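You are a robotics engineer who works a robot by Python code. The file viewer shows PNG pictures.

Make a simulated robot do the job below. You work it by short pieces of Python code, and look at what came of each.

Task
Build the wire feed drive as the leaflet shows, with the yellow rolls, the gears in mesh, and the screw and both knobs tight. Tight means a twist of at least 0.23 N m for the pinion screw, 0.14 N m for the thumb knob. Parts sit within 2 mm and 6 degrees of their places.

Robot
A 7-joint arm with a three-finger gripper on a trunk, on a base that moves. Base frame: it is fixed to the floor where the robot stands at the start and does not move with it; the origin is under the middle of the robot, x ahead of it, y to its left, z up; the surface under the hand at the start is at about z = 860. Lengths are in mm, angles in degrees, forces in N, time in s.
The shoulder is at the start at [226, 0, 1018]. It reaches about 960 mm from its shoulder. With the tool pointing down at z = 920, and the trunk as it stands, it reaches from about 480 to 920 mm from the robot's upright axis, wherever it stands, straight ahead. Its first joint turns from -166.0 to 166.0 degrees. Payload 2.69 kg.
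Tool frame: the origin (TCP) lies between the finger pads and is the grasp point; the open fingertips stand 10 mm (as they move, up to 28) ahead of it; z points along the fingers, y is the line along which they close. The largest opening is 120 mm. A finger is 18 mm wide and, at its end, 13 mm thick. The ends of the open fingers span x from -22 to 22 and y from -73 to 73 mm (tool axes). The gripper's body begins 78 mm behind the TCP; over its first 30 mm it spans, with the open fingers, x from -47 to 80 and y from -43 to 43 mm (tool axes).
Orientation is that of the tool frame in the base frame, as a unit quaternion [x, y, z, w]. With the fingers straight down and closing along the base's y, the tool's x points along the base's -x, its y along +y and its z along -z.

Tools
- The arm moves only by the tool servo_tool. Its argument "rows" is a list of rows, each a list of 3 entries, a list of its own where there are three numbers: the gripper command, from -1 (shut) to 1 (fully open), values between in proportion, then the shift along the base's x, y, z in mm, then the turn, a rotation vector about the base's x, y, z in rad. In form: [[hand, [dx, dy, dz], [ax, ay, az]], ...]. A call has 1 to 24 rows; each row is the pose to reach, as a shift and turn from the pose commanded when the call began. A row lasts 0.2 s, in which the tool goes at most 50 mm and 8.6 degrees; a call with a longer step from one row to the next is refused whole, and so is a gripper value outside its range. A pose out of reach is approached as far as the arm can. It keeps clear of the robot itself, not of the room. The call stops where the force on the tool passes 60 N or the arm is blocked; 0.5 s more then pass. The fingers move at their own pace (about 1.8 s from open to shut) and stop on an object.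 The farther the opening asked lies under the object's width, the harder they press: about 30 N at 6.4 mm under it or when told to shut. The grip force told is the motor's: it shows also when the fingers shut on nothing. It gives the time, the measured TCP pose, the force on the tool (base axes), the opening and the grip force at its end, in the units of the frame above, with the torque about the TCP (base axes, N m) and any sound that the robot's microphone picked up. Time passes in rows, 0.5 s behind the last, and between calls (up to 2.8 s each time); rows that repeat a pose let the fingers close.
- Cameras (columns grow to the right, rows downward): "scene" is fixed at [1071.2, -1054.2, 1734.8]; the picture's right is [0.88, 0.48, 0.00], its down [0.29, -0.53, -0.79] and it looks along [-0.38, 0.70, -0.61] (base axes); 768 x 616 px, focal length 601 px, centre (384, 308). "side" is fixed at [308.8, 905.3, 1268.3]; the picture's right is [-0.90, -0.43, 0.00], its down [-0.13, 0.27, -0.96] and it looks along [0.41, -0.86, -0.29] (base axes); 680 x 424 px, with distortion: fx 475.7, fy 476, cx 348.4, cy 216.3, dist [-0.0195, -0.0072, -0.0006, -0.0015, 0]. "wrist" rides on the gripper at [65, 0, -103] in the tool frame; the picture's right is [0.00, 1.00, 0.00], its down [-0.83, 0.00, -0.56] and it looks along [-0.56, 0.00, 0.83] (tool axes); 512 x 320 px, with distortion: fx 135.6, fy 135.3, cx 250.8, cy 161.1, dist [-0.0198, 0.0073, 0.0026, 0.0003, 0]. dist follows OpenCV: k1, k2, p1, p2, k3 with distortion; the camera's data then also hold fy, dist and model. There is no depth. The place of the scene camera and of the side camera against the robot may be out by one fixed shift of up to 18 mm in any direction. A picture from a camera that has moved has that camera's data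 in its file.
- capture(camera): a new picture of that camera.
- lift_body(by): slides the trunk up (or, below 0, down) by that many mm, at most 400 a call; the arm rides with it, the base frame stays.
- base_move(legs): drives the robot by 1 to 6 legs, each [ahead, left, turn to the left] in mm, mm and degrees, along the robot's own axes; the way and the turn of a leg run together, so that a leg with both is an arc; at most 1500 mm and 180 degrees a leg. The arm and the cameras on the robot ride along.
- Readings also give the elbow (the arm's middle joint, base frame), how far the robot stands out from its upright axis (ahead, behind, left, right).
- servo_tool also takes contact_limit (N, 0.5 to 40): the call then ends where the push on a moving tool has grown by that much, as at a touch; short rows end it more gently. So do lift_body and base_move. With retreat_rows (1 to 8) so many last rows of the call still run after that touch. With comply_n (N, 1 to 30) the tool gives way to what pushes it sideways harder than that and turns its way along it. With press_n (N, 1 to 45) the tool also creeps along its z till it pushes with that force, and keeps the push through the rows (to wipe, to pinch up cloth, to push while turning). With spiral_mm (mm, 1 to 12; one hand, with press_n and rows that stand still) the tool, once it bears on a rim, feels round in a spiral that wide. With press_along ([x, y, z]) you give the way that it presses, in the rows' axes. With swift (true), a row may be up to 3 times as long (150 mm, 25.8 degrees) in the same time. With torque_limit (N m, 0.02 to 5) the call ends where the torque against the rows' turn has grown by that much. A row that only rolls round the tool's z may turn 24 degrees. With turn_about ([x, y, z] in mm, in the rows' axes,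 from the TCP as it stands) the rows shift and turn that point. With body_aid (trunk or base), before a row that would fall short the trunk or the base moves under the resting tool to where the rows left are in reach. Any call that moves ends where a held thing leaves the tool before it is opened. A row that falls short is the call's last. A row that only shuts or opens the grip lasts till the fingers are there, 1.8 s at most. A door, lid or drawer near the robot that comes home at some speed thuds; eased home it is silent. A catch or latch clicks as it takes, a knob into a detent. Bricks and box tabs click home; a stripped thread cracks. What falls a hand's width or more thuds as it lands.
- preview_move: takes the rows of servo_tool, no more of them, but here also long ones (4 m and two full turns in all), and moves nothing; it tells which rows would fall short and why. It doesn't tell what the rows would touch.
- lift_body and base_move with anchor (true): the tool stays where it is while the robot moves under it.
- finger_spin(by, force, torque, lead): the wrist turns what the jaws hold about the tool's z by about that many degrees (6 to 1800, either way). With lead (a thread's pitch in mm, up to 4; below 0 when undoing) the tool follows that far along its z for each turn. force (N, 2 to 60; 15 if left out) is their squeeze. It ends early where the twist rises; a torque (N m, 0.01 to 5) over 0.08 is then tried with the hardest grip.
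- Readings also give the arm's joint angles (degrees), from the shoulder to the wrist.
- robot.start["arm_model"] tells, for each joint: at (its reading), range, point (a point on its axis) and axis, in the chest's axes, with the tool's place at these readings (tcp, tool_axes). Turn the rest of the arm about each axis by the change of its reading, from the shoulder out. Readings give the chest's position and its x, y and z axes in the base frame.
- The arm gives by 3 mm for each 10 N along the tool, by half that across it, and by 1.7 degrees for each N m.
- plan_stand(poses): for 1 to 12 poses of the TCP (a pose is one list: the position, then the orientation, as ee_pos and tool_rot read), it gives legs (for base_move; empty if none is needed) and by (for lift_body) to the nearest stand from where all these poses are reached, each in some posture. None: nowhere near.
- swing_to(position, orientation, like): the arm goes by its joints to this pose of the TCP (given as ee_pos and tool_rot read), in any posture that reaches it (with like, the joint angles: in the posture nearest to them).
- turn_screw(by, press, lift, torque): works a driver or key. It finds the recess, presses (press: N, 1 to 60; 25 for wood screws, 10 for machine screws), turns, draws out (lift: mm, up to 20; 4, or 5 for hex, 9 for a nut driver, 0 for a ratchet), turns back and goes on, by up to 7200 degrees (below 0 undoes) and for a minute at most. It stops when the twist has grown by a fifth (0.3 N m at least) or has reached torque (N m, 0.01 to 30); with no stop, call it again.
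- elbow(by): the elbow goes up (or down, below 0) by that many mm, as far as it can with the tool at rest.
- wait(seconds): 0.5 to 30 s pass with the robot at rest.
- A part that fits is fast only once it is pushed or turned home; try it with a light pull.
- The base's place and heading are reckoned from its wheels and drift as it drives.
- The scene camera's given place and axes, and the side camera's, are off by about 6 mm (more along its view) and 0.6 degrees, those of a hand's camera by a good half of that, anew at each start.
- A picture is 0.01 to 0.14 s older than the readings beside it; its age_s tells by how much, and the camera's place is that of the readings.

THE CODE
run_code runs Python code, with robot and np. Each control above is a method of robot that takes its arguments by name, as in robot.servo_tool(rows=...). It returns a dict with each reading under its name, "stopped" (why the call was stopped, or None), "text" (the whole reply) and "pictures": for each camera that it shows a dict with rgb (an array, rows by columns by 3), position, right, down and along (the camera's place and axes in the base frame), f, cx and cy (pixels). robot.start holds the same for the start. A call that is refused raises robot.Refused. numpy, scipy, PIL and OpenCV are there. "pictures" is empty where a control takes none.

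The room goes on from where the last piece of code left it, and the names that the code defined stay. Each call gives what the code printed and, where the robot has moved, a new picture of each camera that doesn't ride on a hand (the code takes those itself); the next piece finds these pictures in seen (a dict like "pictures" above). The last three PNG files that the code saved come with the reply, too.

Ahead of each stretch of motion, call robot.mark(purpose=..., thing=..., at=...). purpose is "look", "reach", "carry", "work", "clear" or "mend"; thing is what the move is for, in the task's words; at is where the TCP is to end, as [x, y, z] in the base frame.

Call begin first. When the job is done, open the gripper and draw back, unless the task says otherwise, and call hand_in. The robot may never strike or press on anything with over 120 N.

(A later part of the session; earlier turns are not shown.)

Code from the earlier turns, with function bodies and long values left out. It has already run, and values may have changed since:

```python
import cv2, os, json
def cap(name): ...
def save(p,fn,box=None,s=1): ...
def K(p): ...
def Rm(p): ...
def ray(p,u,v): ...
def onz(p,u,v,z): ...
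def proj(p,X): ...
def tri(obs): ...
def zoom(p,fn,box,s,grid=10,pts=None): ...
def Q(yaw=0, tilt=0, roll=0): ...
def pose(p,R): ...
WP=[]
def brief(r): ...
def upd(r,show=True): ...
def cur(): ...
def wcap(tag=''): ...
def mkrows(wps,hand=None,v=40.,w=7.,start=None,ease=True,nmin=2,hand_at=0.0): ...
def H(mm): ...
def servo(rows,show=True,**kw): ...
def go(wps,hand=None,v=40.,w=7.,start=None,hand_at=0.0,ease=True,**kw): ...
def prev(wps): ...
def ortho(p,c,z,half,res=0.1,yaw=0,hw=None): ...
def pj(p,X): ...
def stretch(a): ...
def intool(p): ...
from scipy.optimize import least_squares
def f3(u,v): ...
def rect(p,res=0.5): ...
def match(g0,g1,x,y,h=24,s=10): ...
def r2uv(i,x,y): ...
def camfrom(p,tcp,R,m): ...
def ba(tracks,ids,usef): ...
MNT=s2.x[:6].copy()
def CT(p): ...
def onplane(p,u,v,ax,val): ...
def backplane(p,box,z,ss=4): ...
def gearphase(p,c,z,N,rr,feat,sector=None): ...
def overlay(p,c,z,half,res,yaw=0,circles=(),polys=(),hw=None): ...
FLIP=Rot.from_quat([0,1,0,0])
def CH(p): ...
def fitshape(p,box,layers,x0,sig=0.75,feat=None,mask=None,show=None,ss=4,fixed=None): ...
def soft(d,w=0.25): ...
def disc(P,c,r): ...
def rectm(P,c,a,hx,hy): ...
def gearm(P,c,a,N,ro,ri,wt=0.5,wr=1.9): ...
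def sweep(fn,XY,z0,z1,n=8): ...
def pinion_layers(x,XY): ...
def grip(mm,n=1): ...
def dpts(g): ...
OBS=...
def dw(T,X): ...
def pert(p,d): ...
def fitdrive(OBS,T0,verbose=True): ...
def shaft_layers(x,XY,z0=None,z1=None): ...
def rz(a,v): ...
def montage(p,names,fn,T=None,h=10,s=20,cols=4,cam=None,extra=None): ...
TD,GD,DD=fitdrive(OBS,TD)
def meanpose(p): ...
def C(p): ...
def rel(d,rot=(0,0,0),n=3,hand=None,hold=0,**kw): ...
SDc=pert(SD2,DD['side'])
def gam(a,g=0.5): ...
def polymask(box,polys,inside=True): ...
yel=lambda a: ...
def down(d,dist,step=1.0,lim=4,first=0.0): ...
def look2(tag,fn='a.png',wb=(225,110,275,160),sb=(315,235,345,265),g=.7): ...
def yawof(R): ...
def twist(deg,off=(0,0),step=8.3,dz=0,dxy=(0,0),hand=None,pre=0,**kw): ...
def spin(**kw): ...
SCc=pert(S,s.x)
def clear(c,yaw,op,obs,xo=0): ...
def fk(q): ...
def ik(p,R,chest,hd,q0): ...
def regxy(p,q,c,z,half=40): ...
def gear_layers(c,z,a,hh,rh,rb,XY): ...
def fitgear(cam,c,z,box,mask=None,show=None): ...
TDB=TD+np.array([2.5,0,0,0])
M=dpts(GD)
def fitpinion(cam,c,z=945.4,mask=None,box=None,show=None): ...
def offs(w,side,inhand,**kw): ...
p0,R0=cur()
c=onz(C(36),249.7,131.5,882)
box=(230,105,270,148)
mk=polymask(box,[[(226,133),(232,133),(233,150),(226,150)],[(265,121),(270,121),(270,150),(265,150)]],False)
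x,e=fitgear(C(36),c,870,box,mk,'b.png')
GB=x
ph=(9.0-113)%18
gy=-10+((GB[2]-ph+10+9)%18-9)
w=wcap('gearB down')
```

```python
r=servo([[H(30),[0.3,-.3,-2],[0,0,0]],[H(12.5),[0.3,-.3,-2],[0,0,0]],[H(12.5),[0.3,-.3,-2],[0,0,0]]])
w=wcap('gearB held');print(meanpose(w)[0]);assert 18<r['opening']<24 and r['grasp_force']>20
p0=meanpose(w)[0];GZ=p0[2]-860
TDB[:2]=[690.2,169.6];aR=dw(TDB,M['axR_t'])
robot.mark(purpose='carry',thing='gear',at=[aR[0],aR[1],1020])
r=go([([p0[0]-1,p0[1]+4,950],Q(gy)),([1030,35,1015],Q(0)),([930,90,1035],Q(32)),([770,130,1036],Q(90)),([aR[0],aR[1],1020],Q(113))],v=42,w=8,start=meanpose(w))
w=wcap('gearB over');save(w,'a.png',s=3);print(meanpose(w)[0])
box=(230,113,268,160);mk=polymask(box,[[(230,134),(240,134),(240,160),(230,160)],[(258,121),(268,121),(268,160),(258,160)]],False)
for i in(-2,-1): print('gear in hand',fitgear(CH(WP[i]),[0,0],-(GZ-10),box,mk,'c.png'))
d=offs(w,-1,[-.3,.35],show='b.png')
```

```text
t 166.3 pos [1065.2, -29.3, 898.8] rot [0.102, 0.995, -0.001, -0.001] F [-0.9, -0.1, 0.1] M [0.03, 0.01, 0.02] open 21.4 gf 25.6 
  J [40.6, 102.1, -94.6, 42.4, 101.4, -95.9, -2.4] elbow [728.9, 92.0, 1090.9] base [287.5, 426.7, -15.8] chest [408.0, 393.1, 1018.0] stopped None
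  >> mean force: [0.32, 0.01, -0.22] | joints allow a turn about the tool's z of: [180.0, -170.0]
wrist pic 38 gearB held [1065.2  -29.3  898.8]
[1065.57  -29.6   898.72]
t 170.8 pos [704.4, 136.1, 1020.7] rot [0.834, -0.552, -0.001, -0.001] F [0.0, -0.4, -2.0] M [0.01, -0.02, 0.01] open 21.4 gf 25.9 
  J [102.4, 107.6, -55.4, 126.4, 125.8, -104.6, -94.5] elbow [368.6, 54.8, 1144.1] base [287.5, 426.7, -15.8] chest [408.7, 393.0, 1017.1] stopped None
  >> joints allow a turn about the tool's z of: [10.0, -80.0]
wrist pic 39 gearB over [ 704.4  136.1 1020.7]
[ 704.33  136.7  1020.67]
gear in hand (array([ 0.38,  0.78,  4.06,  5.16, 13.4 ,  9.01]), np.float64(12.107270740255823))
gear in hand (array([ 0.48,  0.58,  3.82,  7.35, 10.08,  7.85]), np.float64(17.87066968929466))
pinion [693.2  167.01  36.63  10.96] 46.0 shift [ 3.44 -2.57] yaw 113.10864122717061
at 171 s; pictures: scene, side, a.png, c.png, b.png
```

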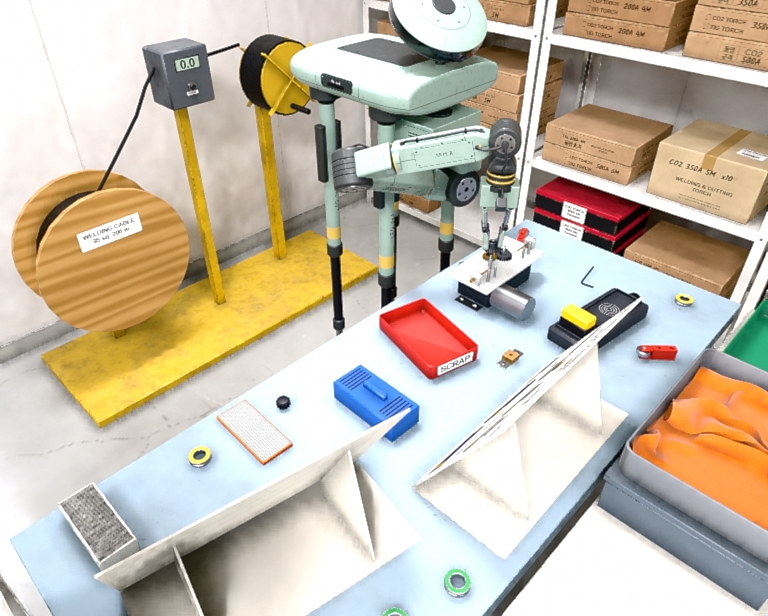

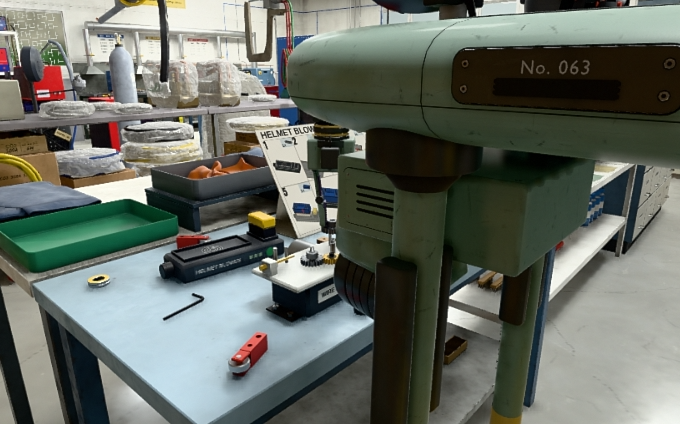

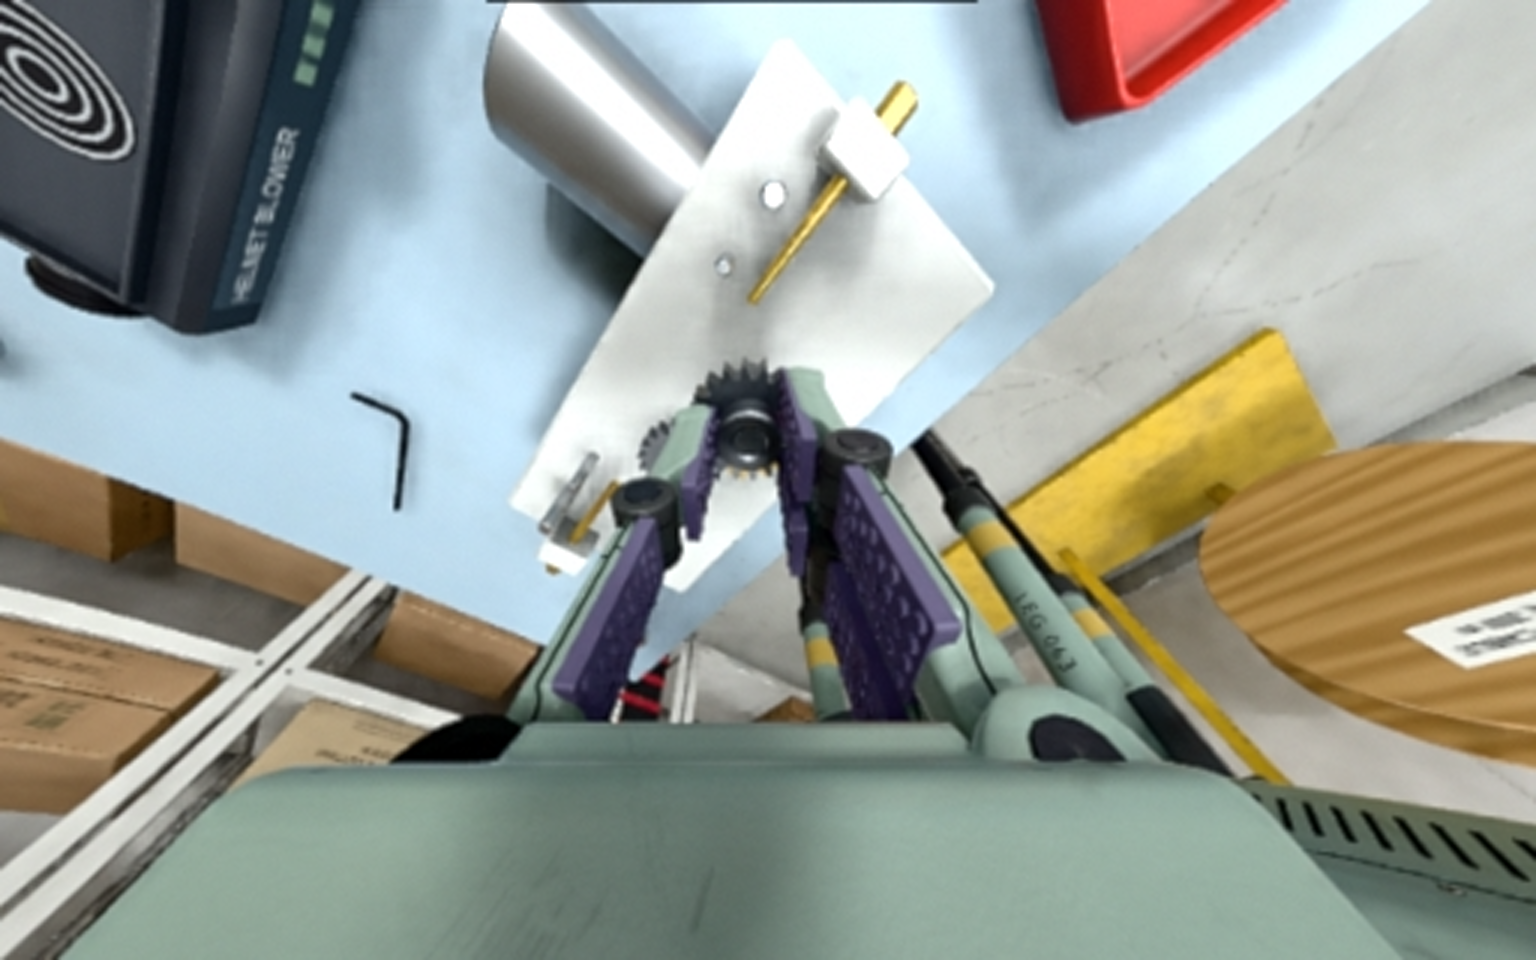

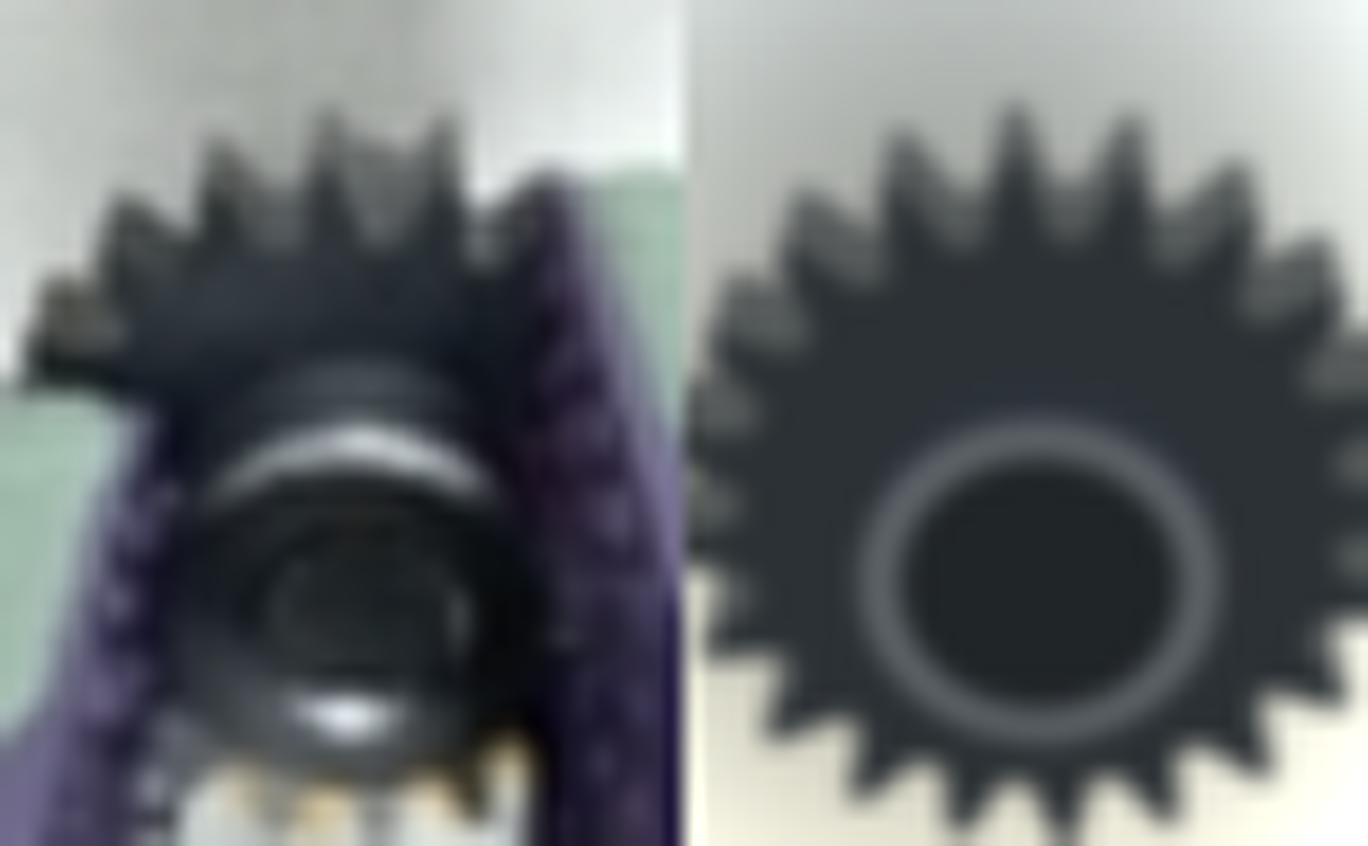

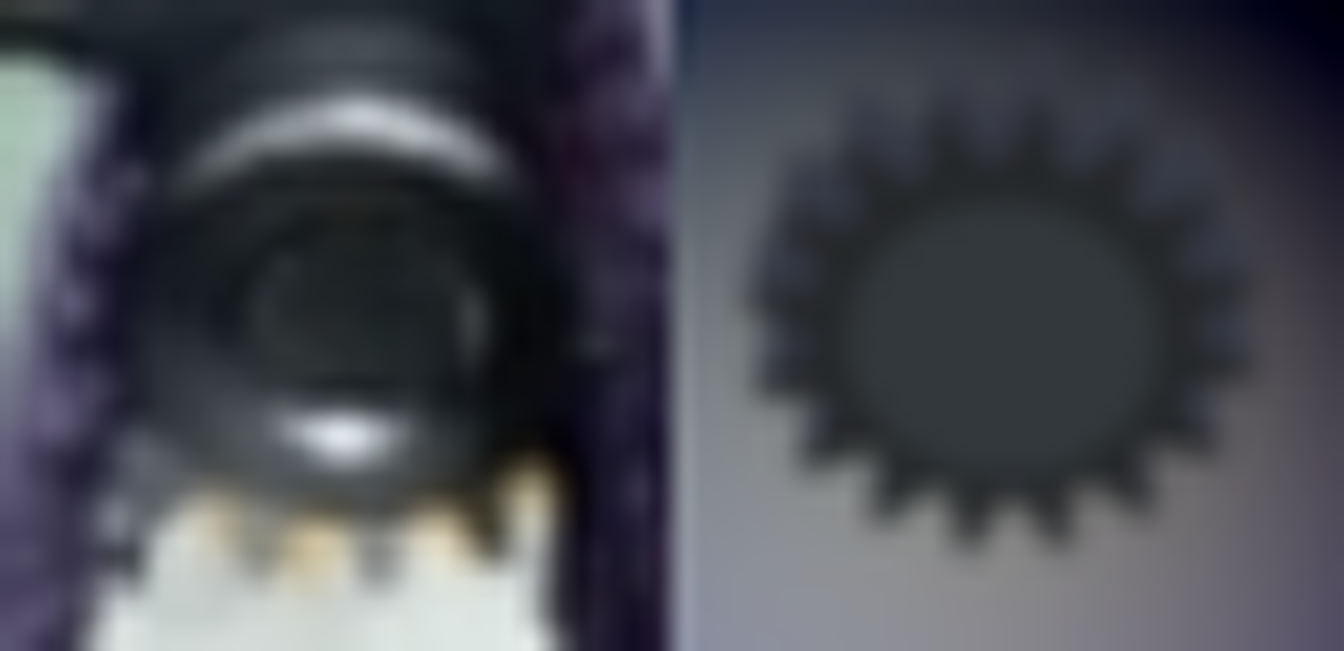

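```python
OBS[0].pop('p1R_t',None)
OBS[19]=dict(axR_t=(286.9,135.6),axR_b=(281.2,125.4),axL_t=(240.9,101.6),p1R_t=(335.2,124.6),p1L_t=(232.7,30.6),p2R_t=(353.1,140.8),tubeL=(229.9,59.2),tubeR=(313.4,127.9))
OBS[20]=dict(axR_t=(286.0,138.5),axL_t=(235.4,102.3),p1R_t=(338.7,126.6),p1L_t=(225.2,22.9),p2R_t=(357.7,144.0),tubeL=(223.4,55.3),tubeR=(314.6,130.9))
OBS[31]=dict(axR_t=(215.8,97.9),axR_b=(221.4,93.5),p1R_t=(171.7,98.5),p1R_b=(183.4,94.2),p2R_t=(144.6,77.3),p2R_b=(164.7,76.3),p1L_t=(246.5,165.2),tubeR=(189.4,89.6),S_t=tuple(pj(C(31),[689.66,169.13,944.3])))
OBS[9]=dict(axR_t=(221.9,118.8),p2R_t=(142.0,15.3),tubeR=(195.9,80.3),axR_b=(227.7,109.4))
OBS[8].update(p2R_t=(145.3,19.2),axR_t=(224.3,119.7))
OBS[11]=dict(S_t=(249.0,129.2),axR_t=(225.8,111.3),axL_t=(230.2,157.4),axR_b=(229.6,104.2),axL_b=(232.4,145.6))
OBS[10]=dict(S_t=(249.7,146.3),axR_t=(219.6,127.9),axL_t=(226.3,182.7),axR_b=(225.3,115.3))
TD,GD,DD=fitdrive(OBS,TD);M=dpts(GD);TDB[2:]=TD[2:]
montage(39,['p1R_t','p2R_t','tubeR','tubeL','p1L_b','p2L_t'],'a.png',T=TDB,cols=3)
```

```text
0 [ 2.41  0.6   0.59  0.04 -0.   -0.32] rms 0.31 {'p2L_t': [0.5, 0.6], 'p2R_t': [-0.1, 0.6], 'p1R_b': [0.6, -0.4], 'p2R_b': [0.6, -0.2]}
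1 [-0.24  1.1  -0.68  0.01  0.   -0.03] rms 0.49 {'p1L_t': [-1.1, 0.2], 'p2L_b': [0.7, -1.1]}
7 [ 0.1  -0.05  0.34  0.01 -0.01  0.  ] rms 0.22 {'p2L_t': [-0.1, 0.7]}
side [  0.8  -16.53   9.77   0.18   0.13   0.01] rms 0.33 {'p1L_t': [-0.1, -1.1], 'p1R_t': [0.1, -0.7]}
8 [ 0.16  0.02  0.66 -0.04 -0.01 -0.04] rms 0.26 {'p1R_t': [-0.5, -0.1], 'p2R_b': [-0.4, -0.5]}
19 [-0.15  0.22 -0.62  0.01 -0.   -0.07] rms 0.21 {'tubeR': [0.2, 0.6]}
20 [ 1.09 -0.36 -0.75 -0.01 -0.   -0.1 ] rms 0.28 {'axL_t': [0.5, -0.2]}
31 [-2.25 -0.6   0.28 -0.03  0.01  0.03] rms 0.2 {'axR_t': [0.3, -0.5]}
9 [ 0.32  0.19  0.05 -0.03  0.    0.13] rms 0.14 {}
11 [ 0.09  0.23  0.16  0.03 -0.    0.01] rms 0.19 {}
10 [-0.11 -0.53 -0.22  0.02 -0.01  0.05] rms 0.23 {'axR_b': [-0.1, 0.5]}
T [686.96 168.22 938.12 -15.52] {'hs': 8.67, 'aa': 22.69, 'ab': 27.69, 'ha': 31.05, 'pa': 58.49, 'b1': 58.31, 'h1': 30.7, 'b2': 84.03, 'h2': 35.58, 'ta': 43.2, 'tb': 53.31, 'th': 15.9}
at 171 s; pictures: a.png
```

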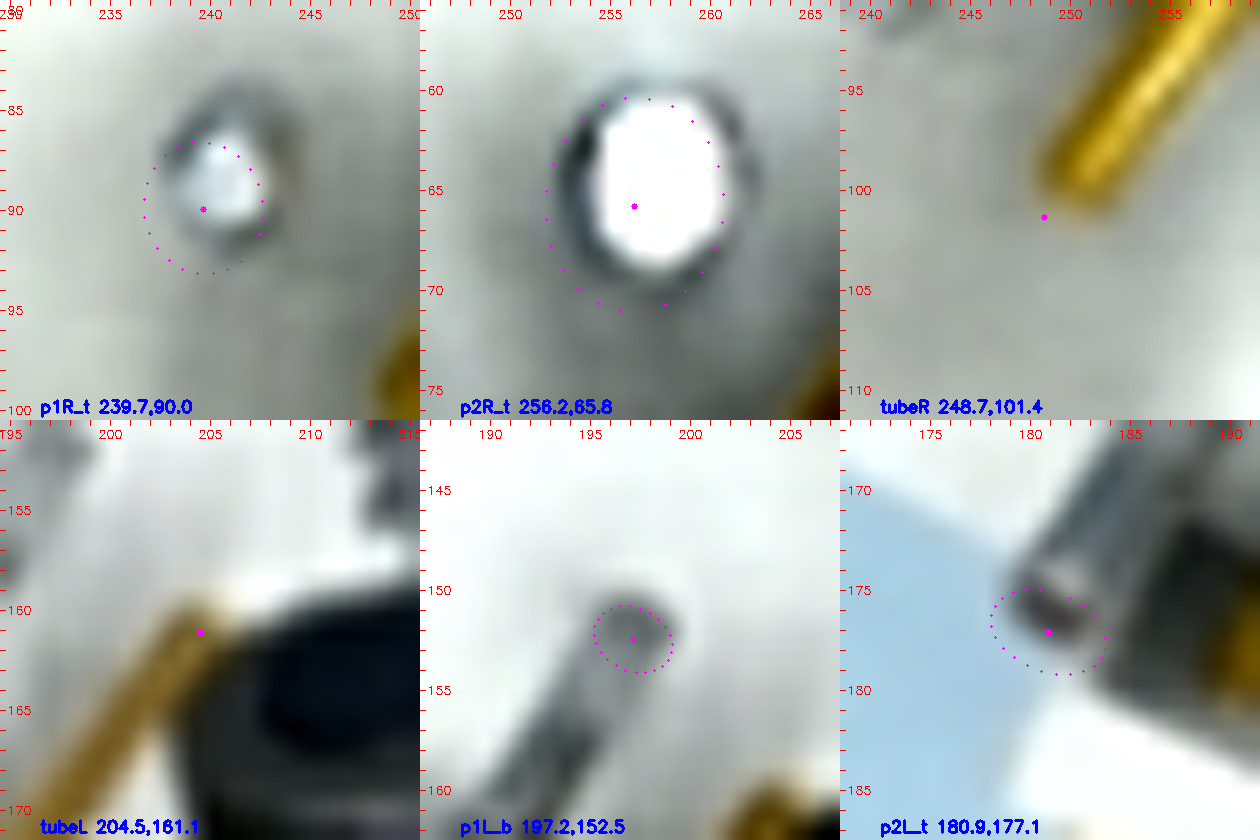

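```python
MNT[2]=5.1
TD,GD,DD=fitdrive(OBS,TD,False);M=dpts(GD);TDB[2:]=TD[2:]
def reg(w,obs,T=None):
    T=TDB if T is None else T;c=C(w)
    s=least_squares(lambda d:np.r_[(pj(c,dw(T+d,[M[n] for n in obs]))-np.array(list(obs.values()))).ravel()/.3,d/[10,10,.7,.3]],np.zeros(4),loss='soft_l1')
    print('reg',T+s.x,(s.fun[:-4]*.3).round(1));return T+s.x
for i in(31,32,35):print(fitpinion(C(i),[690,169],z=945.1))
T=reg(39,dict(p1R_t=(240.6,88.6),p2R_t=(257.5,64.6),tubeR=(250.1,100.4),tubeL=(204.8,160.2),p1L_b=(197.3,152),p2L_t=(181.1,176.1)))
box=(230,113,268,160);mk=polymask(box,[[(230,134),(240,134),(240,160),(230,160)],[(258,121),(268,121),(268,160),(258,160)]],False)
gi=fitgear(CH(39),[0,0],-(GZ-10),box,mk)[0];print(gi)
def shift(w,T,name,inhand):
    if isinstance(w,int): w=WP[w]
    p,R=meanpose(w);d=dw(T,M[name])[:2]-(p+(R*FLIP.inv()).apply([inhand[0],inhand[1],-32]))[:2];print('shift',d,'tcp',p,'yaw',yawof(R));return d
d=shift(39,T,'axR_t',gi[:2])
```

```text
T [686.95 168.23 935.09 -15.52] {'hs': 8.68, 'aa': 22.7, 'ab': 27.69, 'ha': 31.06, 'pa': 58.5, 'b1': 58.32, 'h1': 30.71, 'b2': 84.04, 'h2': 35.58, 'ta': 43.21, 'tb': 53.32, 'th': 15.91}
(array([689.31, 168.95,  30.62,   8.6 ]), np.float64(17.144947323470394))
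(array([690.03, 168.95,  29.8 ,   8.72]), np.float64(18.480631283613857))
(array([689.7 , 169.53,  29.45,   8.71]), np.float64(22.236165456595653))
reg [689.96 168.36 934.94 -15.76] [ 0.1  0.1  0.  -0.1 -0.5 -0.   0.   0.1  0.1 -0.3  0.   0.2]
[-0.84  0.58  3.67  4.64  6.58  6.76]
shift [ 0.11 -0.24] tcp [ 704.33  136.7  1020.67] yaw 113.10864122717061
at 171 s; pictures: none, as the robot has not moved
```

```python
TDB=T.copy()
robot.mark(purpose='carry',thing='gear',at=[704.4,136.5,1007.5])
r=rel([0.1,-0.2,-13.2],n=4)
w=wcap('gearB 2 over')
def blob(c,uv,r=6,thr=0.75):
    u,v=np.round(uv).astype(int);a=c['rgb'][v-r:v+r+1,u-r:u+r+1].astype(float).mean(2);a=cv2.resize(a,None,fx=8,fy=8,interpolation=cv2.INTER_CUBIC)
    m=(a>a.min()+thr*(a.max()-a.min())).astype(np.uint8);n,l,s_,ce=cv2.connectedComponentsWithStats(m)
    k=1+np.argmin(np.linalg.norm(ce[1:]-a.shape[0]/2,axis=1));return tuple((ce[k]+.5)/8-.5+[u-r,v-r])
print(blob(w,pj(C(w),dw(TDB,M['p2R_t'])),8),blob(w,pj(C(w),dw(TDB,M['p1R_t'])),5))
montage(w,['p1R_t','p2R_t','tubeR','tubeL','p1L_b','p2L_t'],'a.png',T=TDB,cols=3);d=shift(w,TDB,'axR_t',gi[:2])
```

```text
t 171.9 pos [703.9, 135.4, 1006.1] rot [0.834, -0.552, -0.001, -0.001] F [-0.1, 0.5, -1.0] M [-0.02, 0.03, 0.02] open 21.4 gf 25.4 
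  J [102.5, 106.3, -56.7, 128.0, 124.3, -103.9, -94.1] elbow [366.6, 53.4, 1135.9] base [287.5, 426.7, -15.8] chest [408.8, 392.9, 1017.1] stopped None
  >> joints allow a turn about the tool's z of: [20.0, -80.0]
wrist pic 40 gearB 2 over [ 703.9  135.4 1006.1]
(np.float64(257.2772139431312), np.float64(64.1876712915382)) (np.float64(234.54528749534796), np.float64(89.66121604019352))
shift [ 1.67 -0.3 ] tcp [ 702.8   136.77 1006.67] yaw 113.12101003036146
at 172 s; pictures: scene, side, a.png
```

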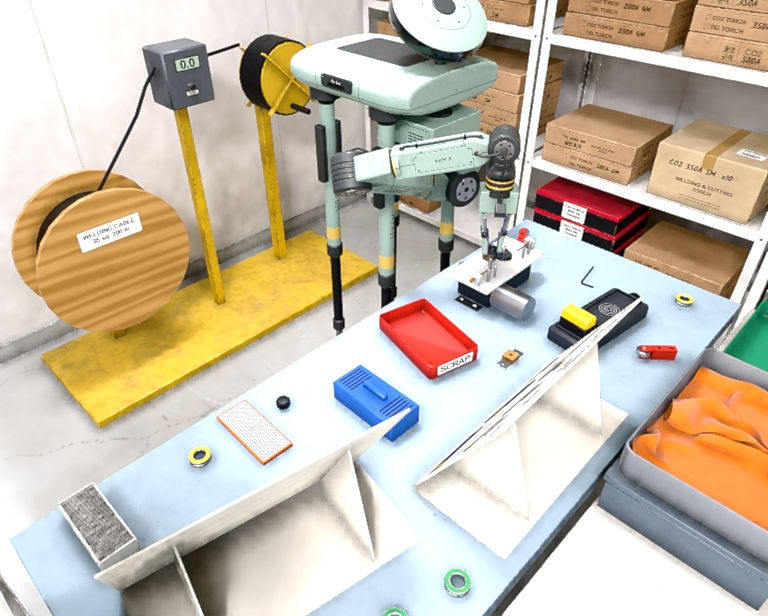

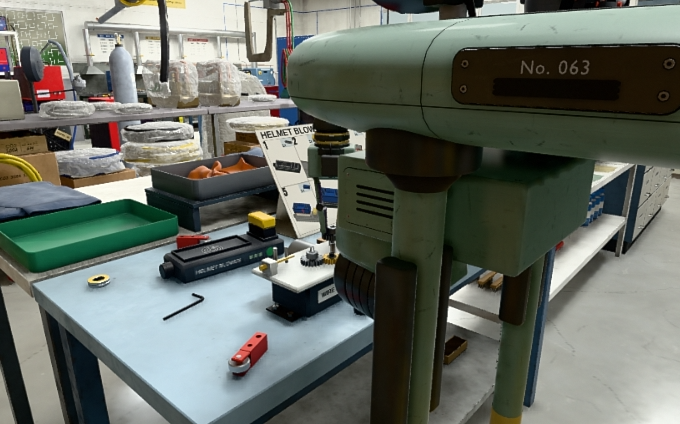

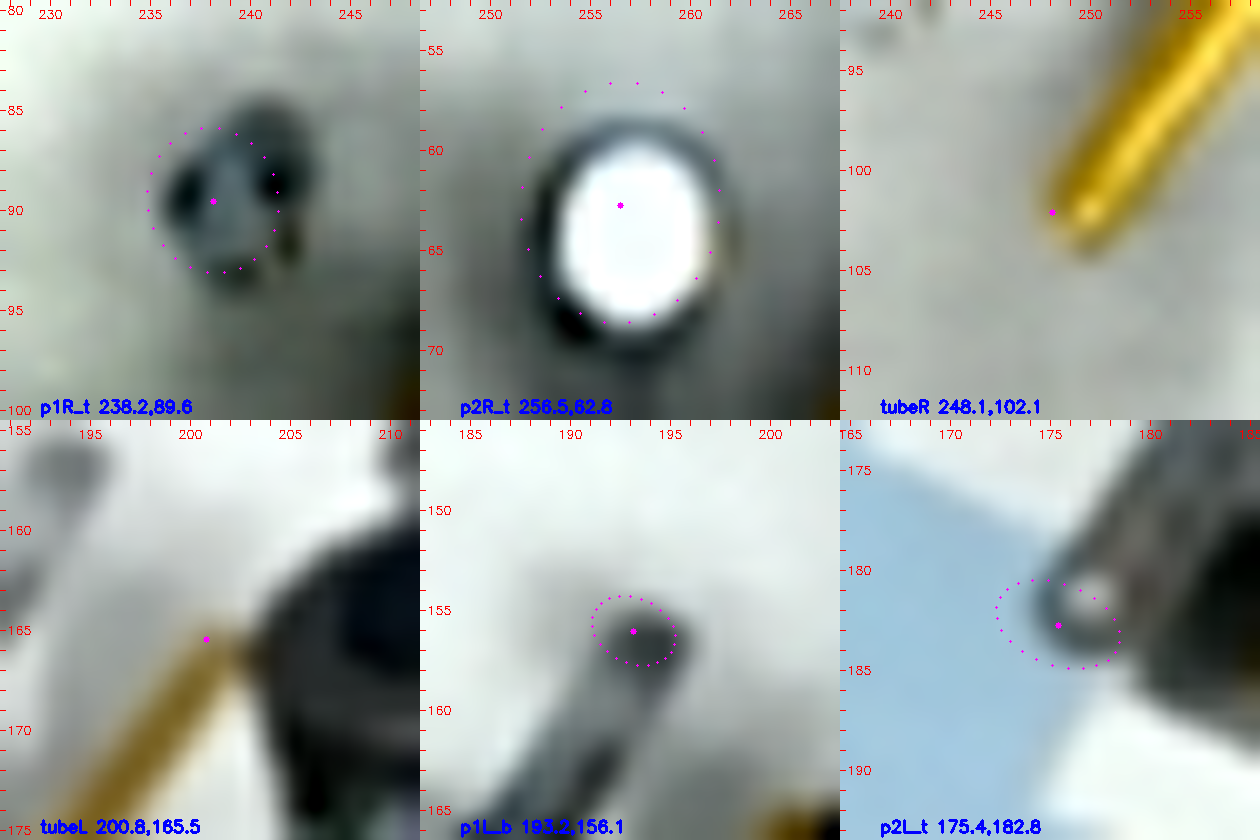

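```python
T=reg(40,dict(p1R_t=(238.8,90.5),p2R_t=(257.3,64.3),tubeR=(249.1,103.3),tubeL=(201.9,165.7),p1L_b=(194,156.5),p2L_t=(176.8,182.3)))
d=shift(40,T,'axR_t',gi[:2])
robot.mark(purpose='work',thing='gear',at=[703.5,136.5,974])
r=down(d*0.8,36.5,step=1.6,lim=8,first=1.3)
w=look2('gearB on',wb=(205,95,295,185),sb=(305,225,350,270))
```

```text
reg [688.79 168.95 934.02 -15.69] [ 0.3  0.2  0.  -0.  -0.2 -0.4 -0.1  0.   0.2 -0.1 -0.2  0.6]
shift [0.55 0.31] tcp [ 702.8   136.77 1006.67] yaw 113.12101003036146
t 177.2 pos [703.6, 136.4, 973.8] rot [0.833, -0.553, -0.001, -0.001] F [-3.0, -1.6, 0.9] M [-0.02, 0.02, 0.0] open 21.4 gf 25.5 
  J [102.6, 103.7, -60.7, 131.5, 120.3, -101.5, -93.1] elbow [362.9, 45.2, 1121.8] base [287.5, 426.7, -15.8] chest [407.3, 393.5, 1017.5] stopped stopped in row 23: the force on the tool changed by as much as was asked; the commanded pose now lies on the row's line, as far along as the tool got
  >> joints allow a turn about the tool's z of: [30.0, -80.0] | stopped in row 23: the force on the tool changed by as much as was asked; the commanded pose now lies on the row's line, as far along as the tool got
wrist pic 41 gearB on [703.6 136.4 973.8]
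mean pose [703.72 137.   974.34] lean [-0.03  0.16]
at 177 s; pictures: scene, side, a.png
```

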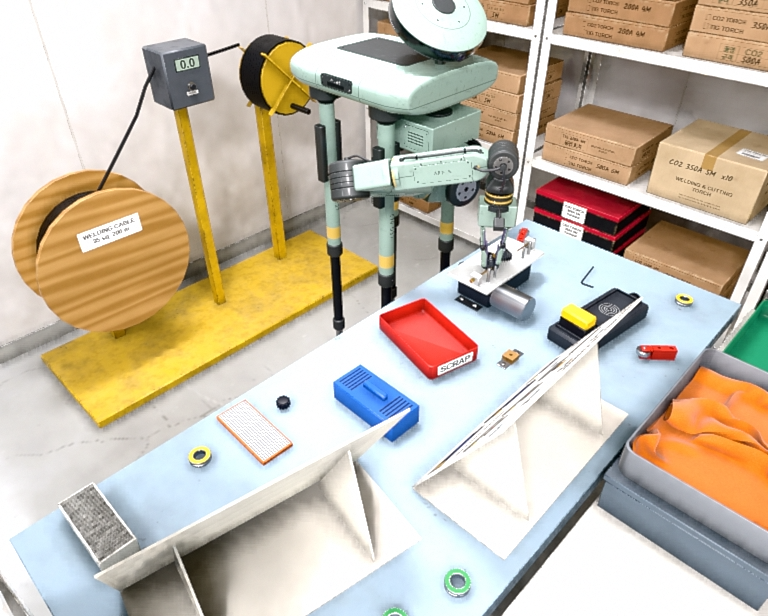

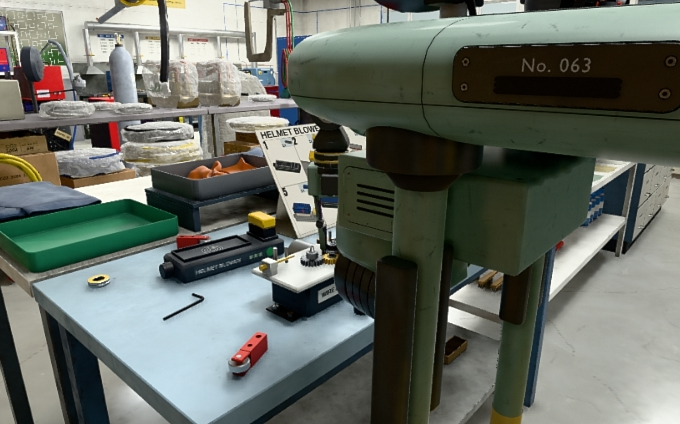

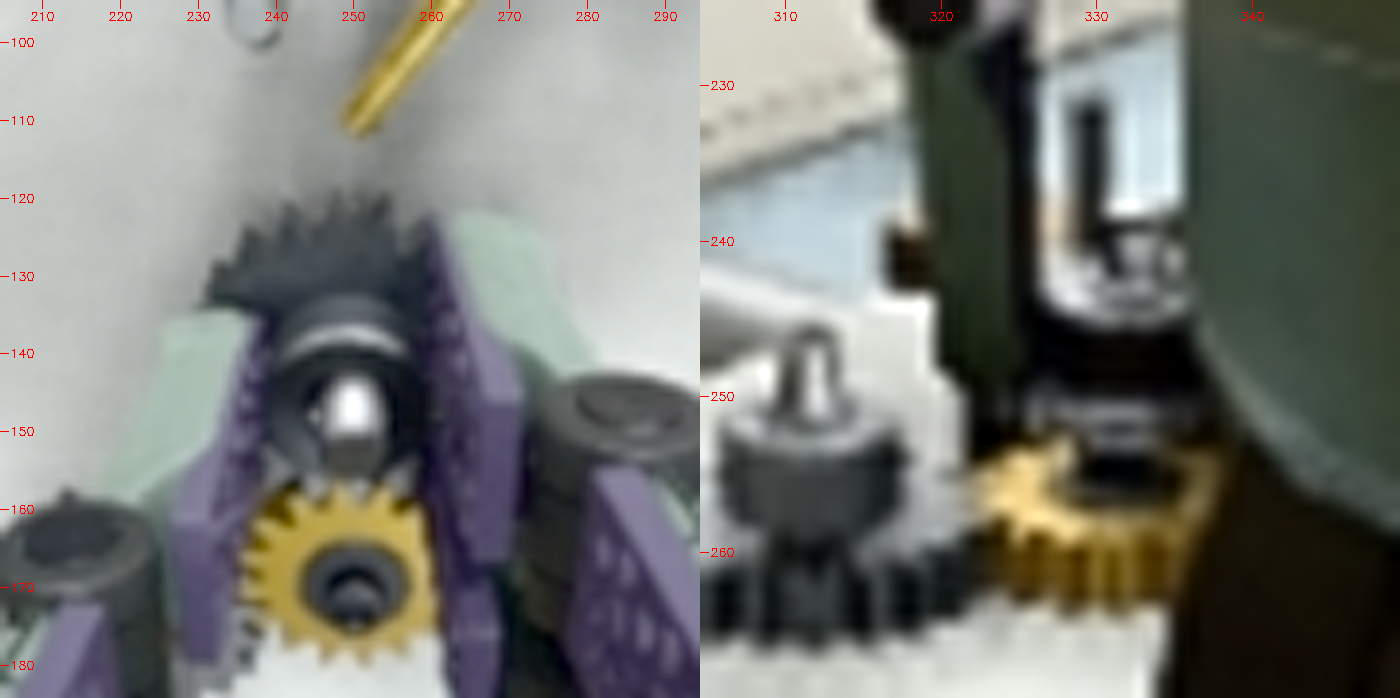

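```python
robot.mark(purpose='clear',thing='gear',at=[704,137,1010])
r=grip(30)
p0,R0=cur()
r=go([([p0[0],p0[1],1010],Q(113))],v=22,start=cur(),ease=False)
w=wcap('gearB done');zoom(w,'b.png',(190,90,310,190),9)
robot.mark(purpose='reach',thing='yellow roll',at=[1143,321,930])
r=go([([770,165,1025],Q(100)),([1060,290,1000],Q(48)),([1135,318,960],Q(39)),([1143,321,930],Q(38))],hand=H(54),v=42)
w=wcap('roll2 pre');zoom(w,'a.png',(190,80,310,180),9)
def fitroll(cam,c,z,mask=None,show=None,free=False):
    th=np.linspace(0,6.3,30);uv=pj(cam,np.c_[c[0]+25*np.cos(th),c[1]+25*np.sin(th),0*th+z])
    box=(int(uv[:,0].min()),int(uv[:,1].min()),int(uv[:,0].max())+1,int(uv[:,1].max())+1)
    return fitshape(cam,box,lambda x,XY:[disc(XY(z),x,x[2]),disc(XY(z),x,x[3])],[c[0],c[1],20,11.5],feat=lambda a:np.clip((a[...,0]+a[...,1])/2-a[...,2],-5,90),mask=None if mask is None else polymask(box,mask,False),show=show,sig=.9)
def yellowc(cam,z,box=(215,95,285,170)):
    a=cam['rgb'][box[1]:box[3],box[0]:box[2]].astype(float);v,u=np.nonzero((a[...,0]+a[...,1])/2-a[...,2]>60);return onz(cam,u.mean()+box[0],v.mean()+box[1],z)
xr,e=fitroll(C(w),yellowc(C(w),872),872,show='c.png');print(xr,e,meanpose(w)[0])
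```

```text
t 177.8 pos [706.8, 136.6, 974.0] rot [0.833, -0.553, 0.0, 0.0] F [0.4, 0.1, 1.0] M [0.0, 0.01, -0.01] open 29.5 gf 0.0 
  J [102.5, 103.8, -60.7, 131.5, 120.3, -101.4, -93.0] elbow [365.4, 47.0, 1123.9] base [287.6, 426.7, -15.8] chest [407.5, 393.6, 1017.6] stopped None
  >> mean force: [-0.65, -0.79, 0.03] | joints allow a turn about the tool's z of: [30.0, -80.0]
t 178.6 pos [705.4, 135.6, 1009.2] rot [0.834, -0.552, 0.001, -0.001] F [-0.1, -0.4, -0.3] M [0.0, 0.02, -0.01] open 29.5 gf 0.0 
  J [102.1, 106.2, -56.6, 127.7, 124.2, -104.3, -93.8] elbow [371.2, 49.5, 1139.2] base [287.5, 426.7, -15.8] chest [407.4, 393.7, 1017.7] stopped None
  >> joints allow a turn about the tool's z of: [20.0, -80.0]
wrist pic 42 gearB done [ 705.4  135.6 1009.2]
t 182.0 pos [1141.1, 321.0, 928.7] rot [-0.327, 0.945, 0.001, 0.001] F [0.6, 1.0, -0.9] M [-0.01, 0.03, 0.03] open 53.5 gf 0.1 
  J [19.7, 107.0, -93.4, 61.5, 106.8, -95.0, -11.9] elbow [804.3, 193.2, 1120.8] base [287.5, 426.7, -15.8] chest [407.5, 393.6, 1017.5] stopped None
  >> joints allow a turn about the tool's z of: [190.0, -160.0]
wrist pic 43 roll2 pre [1141.1  321.   928.7]
[1143.87  319.34   20.13   11.03] 4.15753243778685 [1140.77  321.02  928.95]
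at 182 s; pictures: scene, side, b.png, a.png, c.png
```

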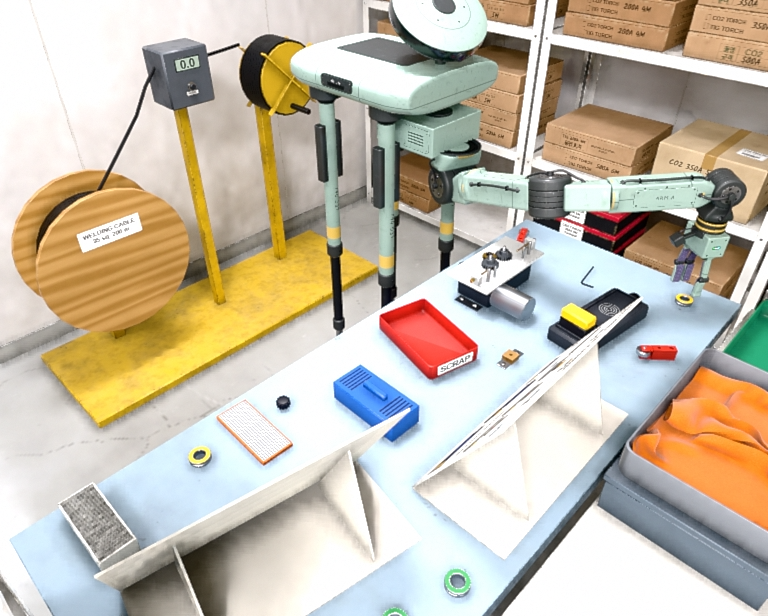

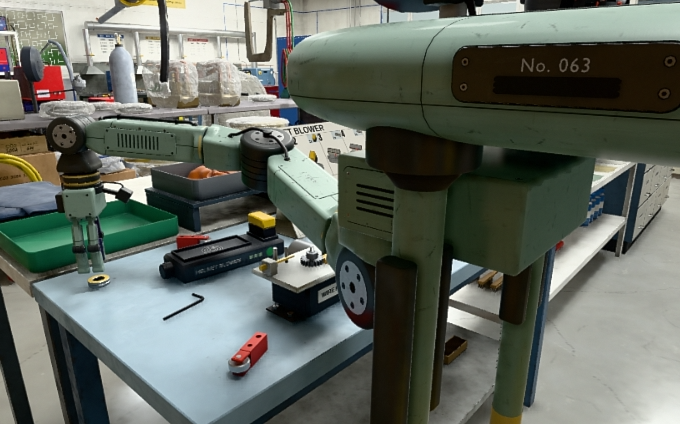

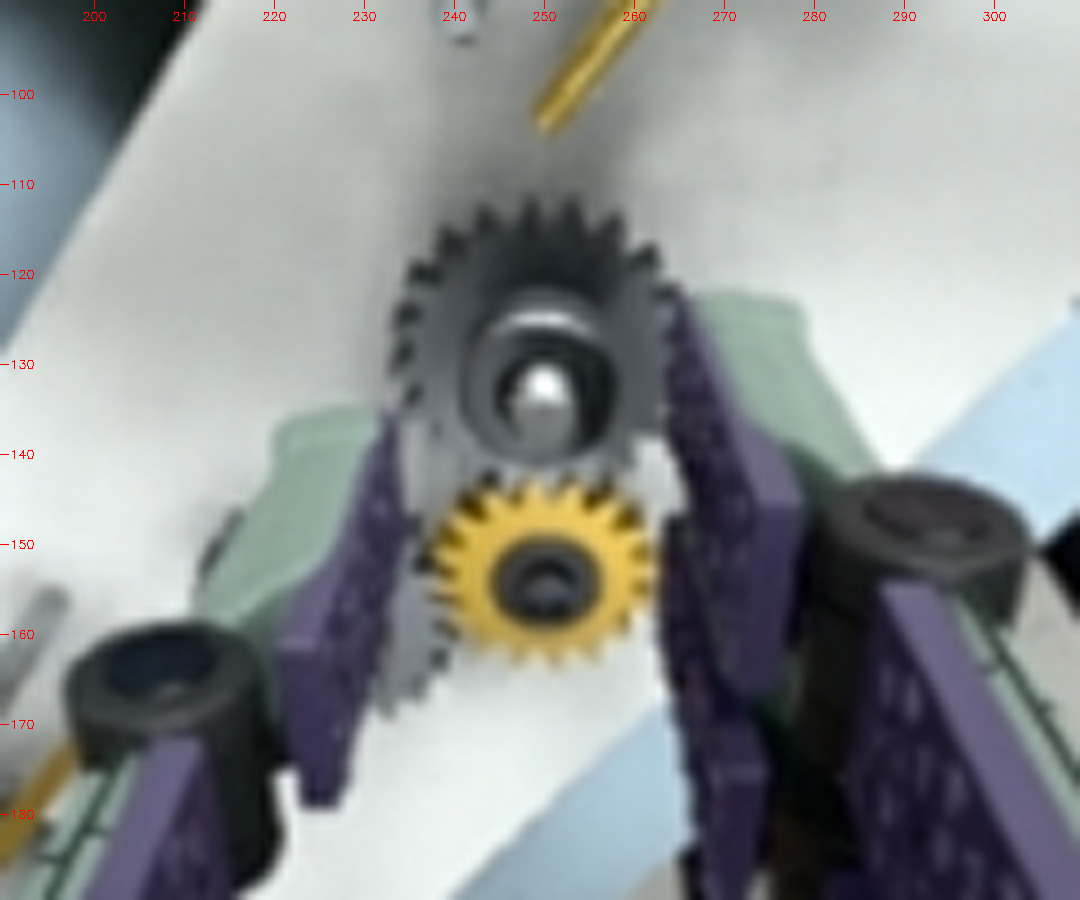

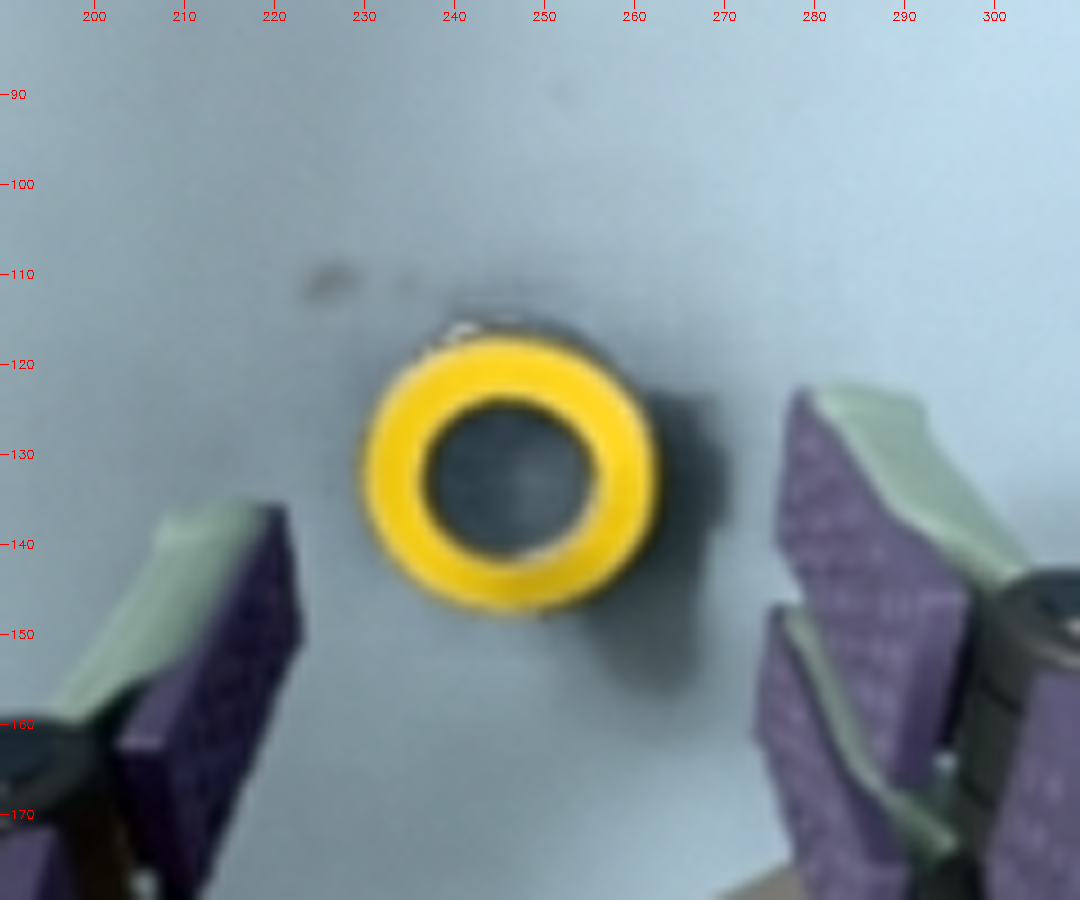

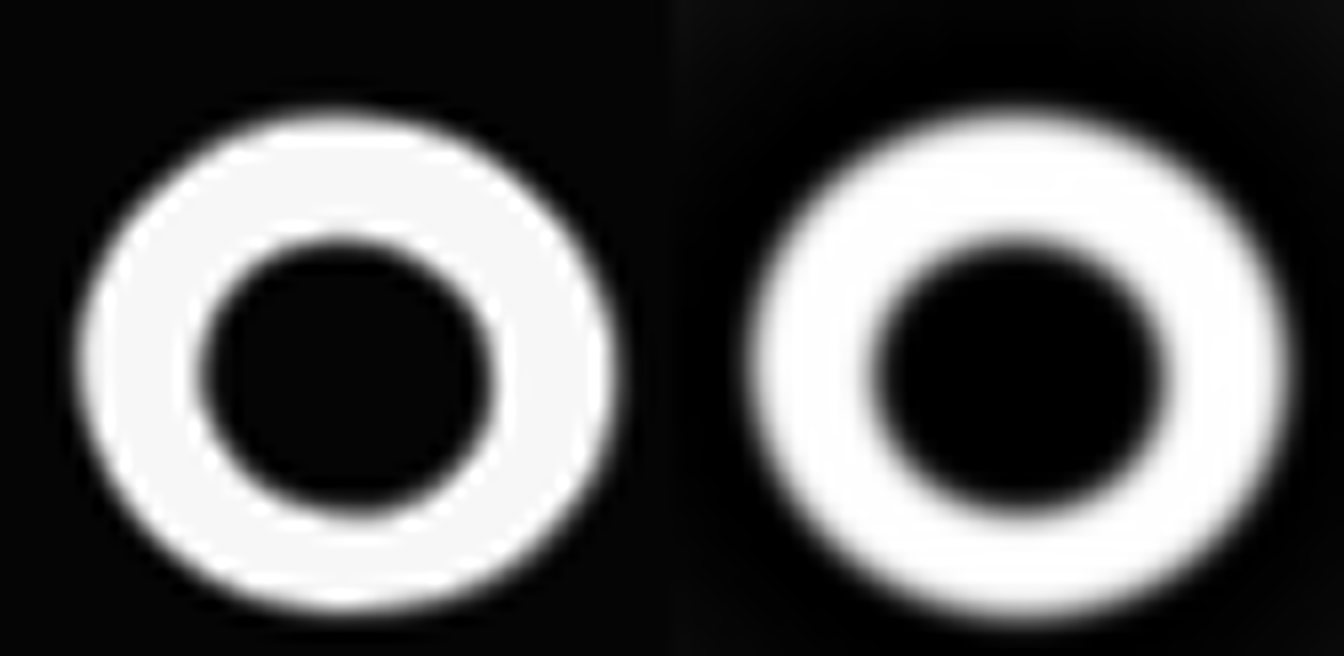

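```python
FM=[[(200,133),(231,133),(231,200),(200,200)],[(267,120),(300,120),(300,200),(267,200)]]
def pickroll(w,xr,yaw):
    r=go([([xr[0],xr[1],910],Q(yaw)),([xr[0],xr[1],892],Q(yaw))],v=13,start=meanpose(w))
    w=wcap('roll down');p,R=meanpose(w);x,e=fitroll(C(w),xr,872,mask=[[(200,133),(223,133),(223,200),(200,200)],[(274,120),(300,120),(300,200),(274,200)]]);d=np.r_[(x[:2]-p[:2])*.8,890.5-p[2]];print(x,p,d)
    assert np.abs(d).max()<5
    d=[float(v) for v in d]
    r=servo([[H(48),d,[0,0,0]],[H(31),d,[0,0,0]],[H(31),d,[0,0,0]]])
    w=wcap('roll held');p=meanpose(w)[0];assert 37<r['opening']<42 and r['grasp_force']>15
    return w,p
robot.mark(purpose='reach',thing='yellow roll',at=[xr[0],xr[1],890.5])
w,p0=pickroll(WP[43],xr,38);GZ=p0[2]-860
TDB=np.array([689.7,169.0,935.0,-15.6]);aL=dw(TDB,M['axL_t'])
robot.mark(purpose='carry',thing='yellow roll',at=[aL[0],aL[1],1004])
r=go([([p0[0]-3,p0[1]-1,930],Q(38)),([1060,295,995],Q(38)),([780,208,1026],Q(37)),([aL[0]+4,aL[1]+1,1020],Q(37)),([aL[0],aL[1],1004],Q(37))],v=40,start=meanpose(w))
w=look2('roll2 over',wb=(200,70,300,170),sb=(290,225,335,270),g=1)
ri,e=fitroll(CH(w),[0,0],-(GZ-12),mask=FM,show='b.png');print('in hand',ri,e,GZ)
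xp,e=fitpinion(C(w),TDB,z=945.1,show='c.png');print(xp,e)
T=TDB.copy();T[:2]=xp[:2];d=shift(w,T,'axL_t',ri[:2])
```

```text
t 183.2 pos [1143.3, 319.4, 891.1] rot [-0.322, 0.947, 0.002, 0.001] F [0.2, 1.1, 0.2] M [0.01, -0.01, 0.04] open 53.5 gf 0.0 
  J [20.3, 103.9, -94.0, 63.3, 104.4, -92.5, -10.7] elbow [807.3, 187.8, 1099.2] base [287.5, 426.7, -15.8] chest [407.5, 393.6, 1017.5] stopped None
  >> joints allow a turn about the tool's z of: [190.0, -160.0]
wrist pic 44 roll down [1143.3  319.4  891.1]
[1142.52  319.26   19.55   11.31] [1142.6   319.7   891.86] [-0.07 -0.36 -1.36]
t 184.3 pos [1143.3, 318.4, 890.8] rot [-0.322, 0.947, -0.002, 0.0] F [-0.2, -0.4, -0.2] M [-0.01, 0.0, 0.05] open 39.5 gf 23.9 
  J [20.2, 103.9, -94.2, 63.2, 104.1, -92.6, -10.7] elbow [808.1, 187.5, 1102.2] base [287.5, 426.7, -15.8] chest [407.5, 393.6, 1017.5] stopped None
  >> mean force: [0.29, -0.14, -0.31] | joints allow a turn about the tool's z of: [190.0, -160.0]
wrist pic 45 roll held [1143.3  318.4  890.8]
t 187.7 pos [720.3, 188.2, 1003.0] rot [-0.32, 0.947, -0.001, -0.003] F [0.1, 0.6, -0.5] M [-0.01, 0.04, -0.03] open 39.5 gf 24.2 
  J [96.4, 107.9, -55.2, 132.0, 127.1, -101.6, -8.1] elbow [398.9, 39.2, 1144.6] base [287.6, 426.7, -15.8] chest [407.6, 393.5, 1017.4] stopped None
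  >> joints allow a turn about the tool's z of: [10.0, -170.0]
wrist pic 46 roll2 over [ 720.3  188.2 1003. ]
mean pose [ 720.51  188.29 1003.46] lean [-0.22 -0.13]
in hand [-0.08  0.27 19.35 11.52] 8.118151646692546 31.050806943997827
[689.6  168.7   29.57   8.67] 25.42504004454525
shift [-1.24  0.88] tcp [ 720.51  188.29 1003.46] yaw 37.43545330794162
at 188 s; pictures: scene, side, a.png, b.png, c.png
```

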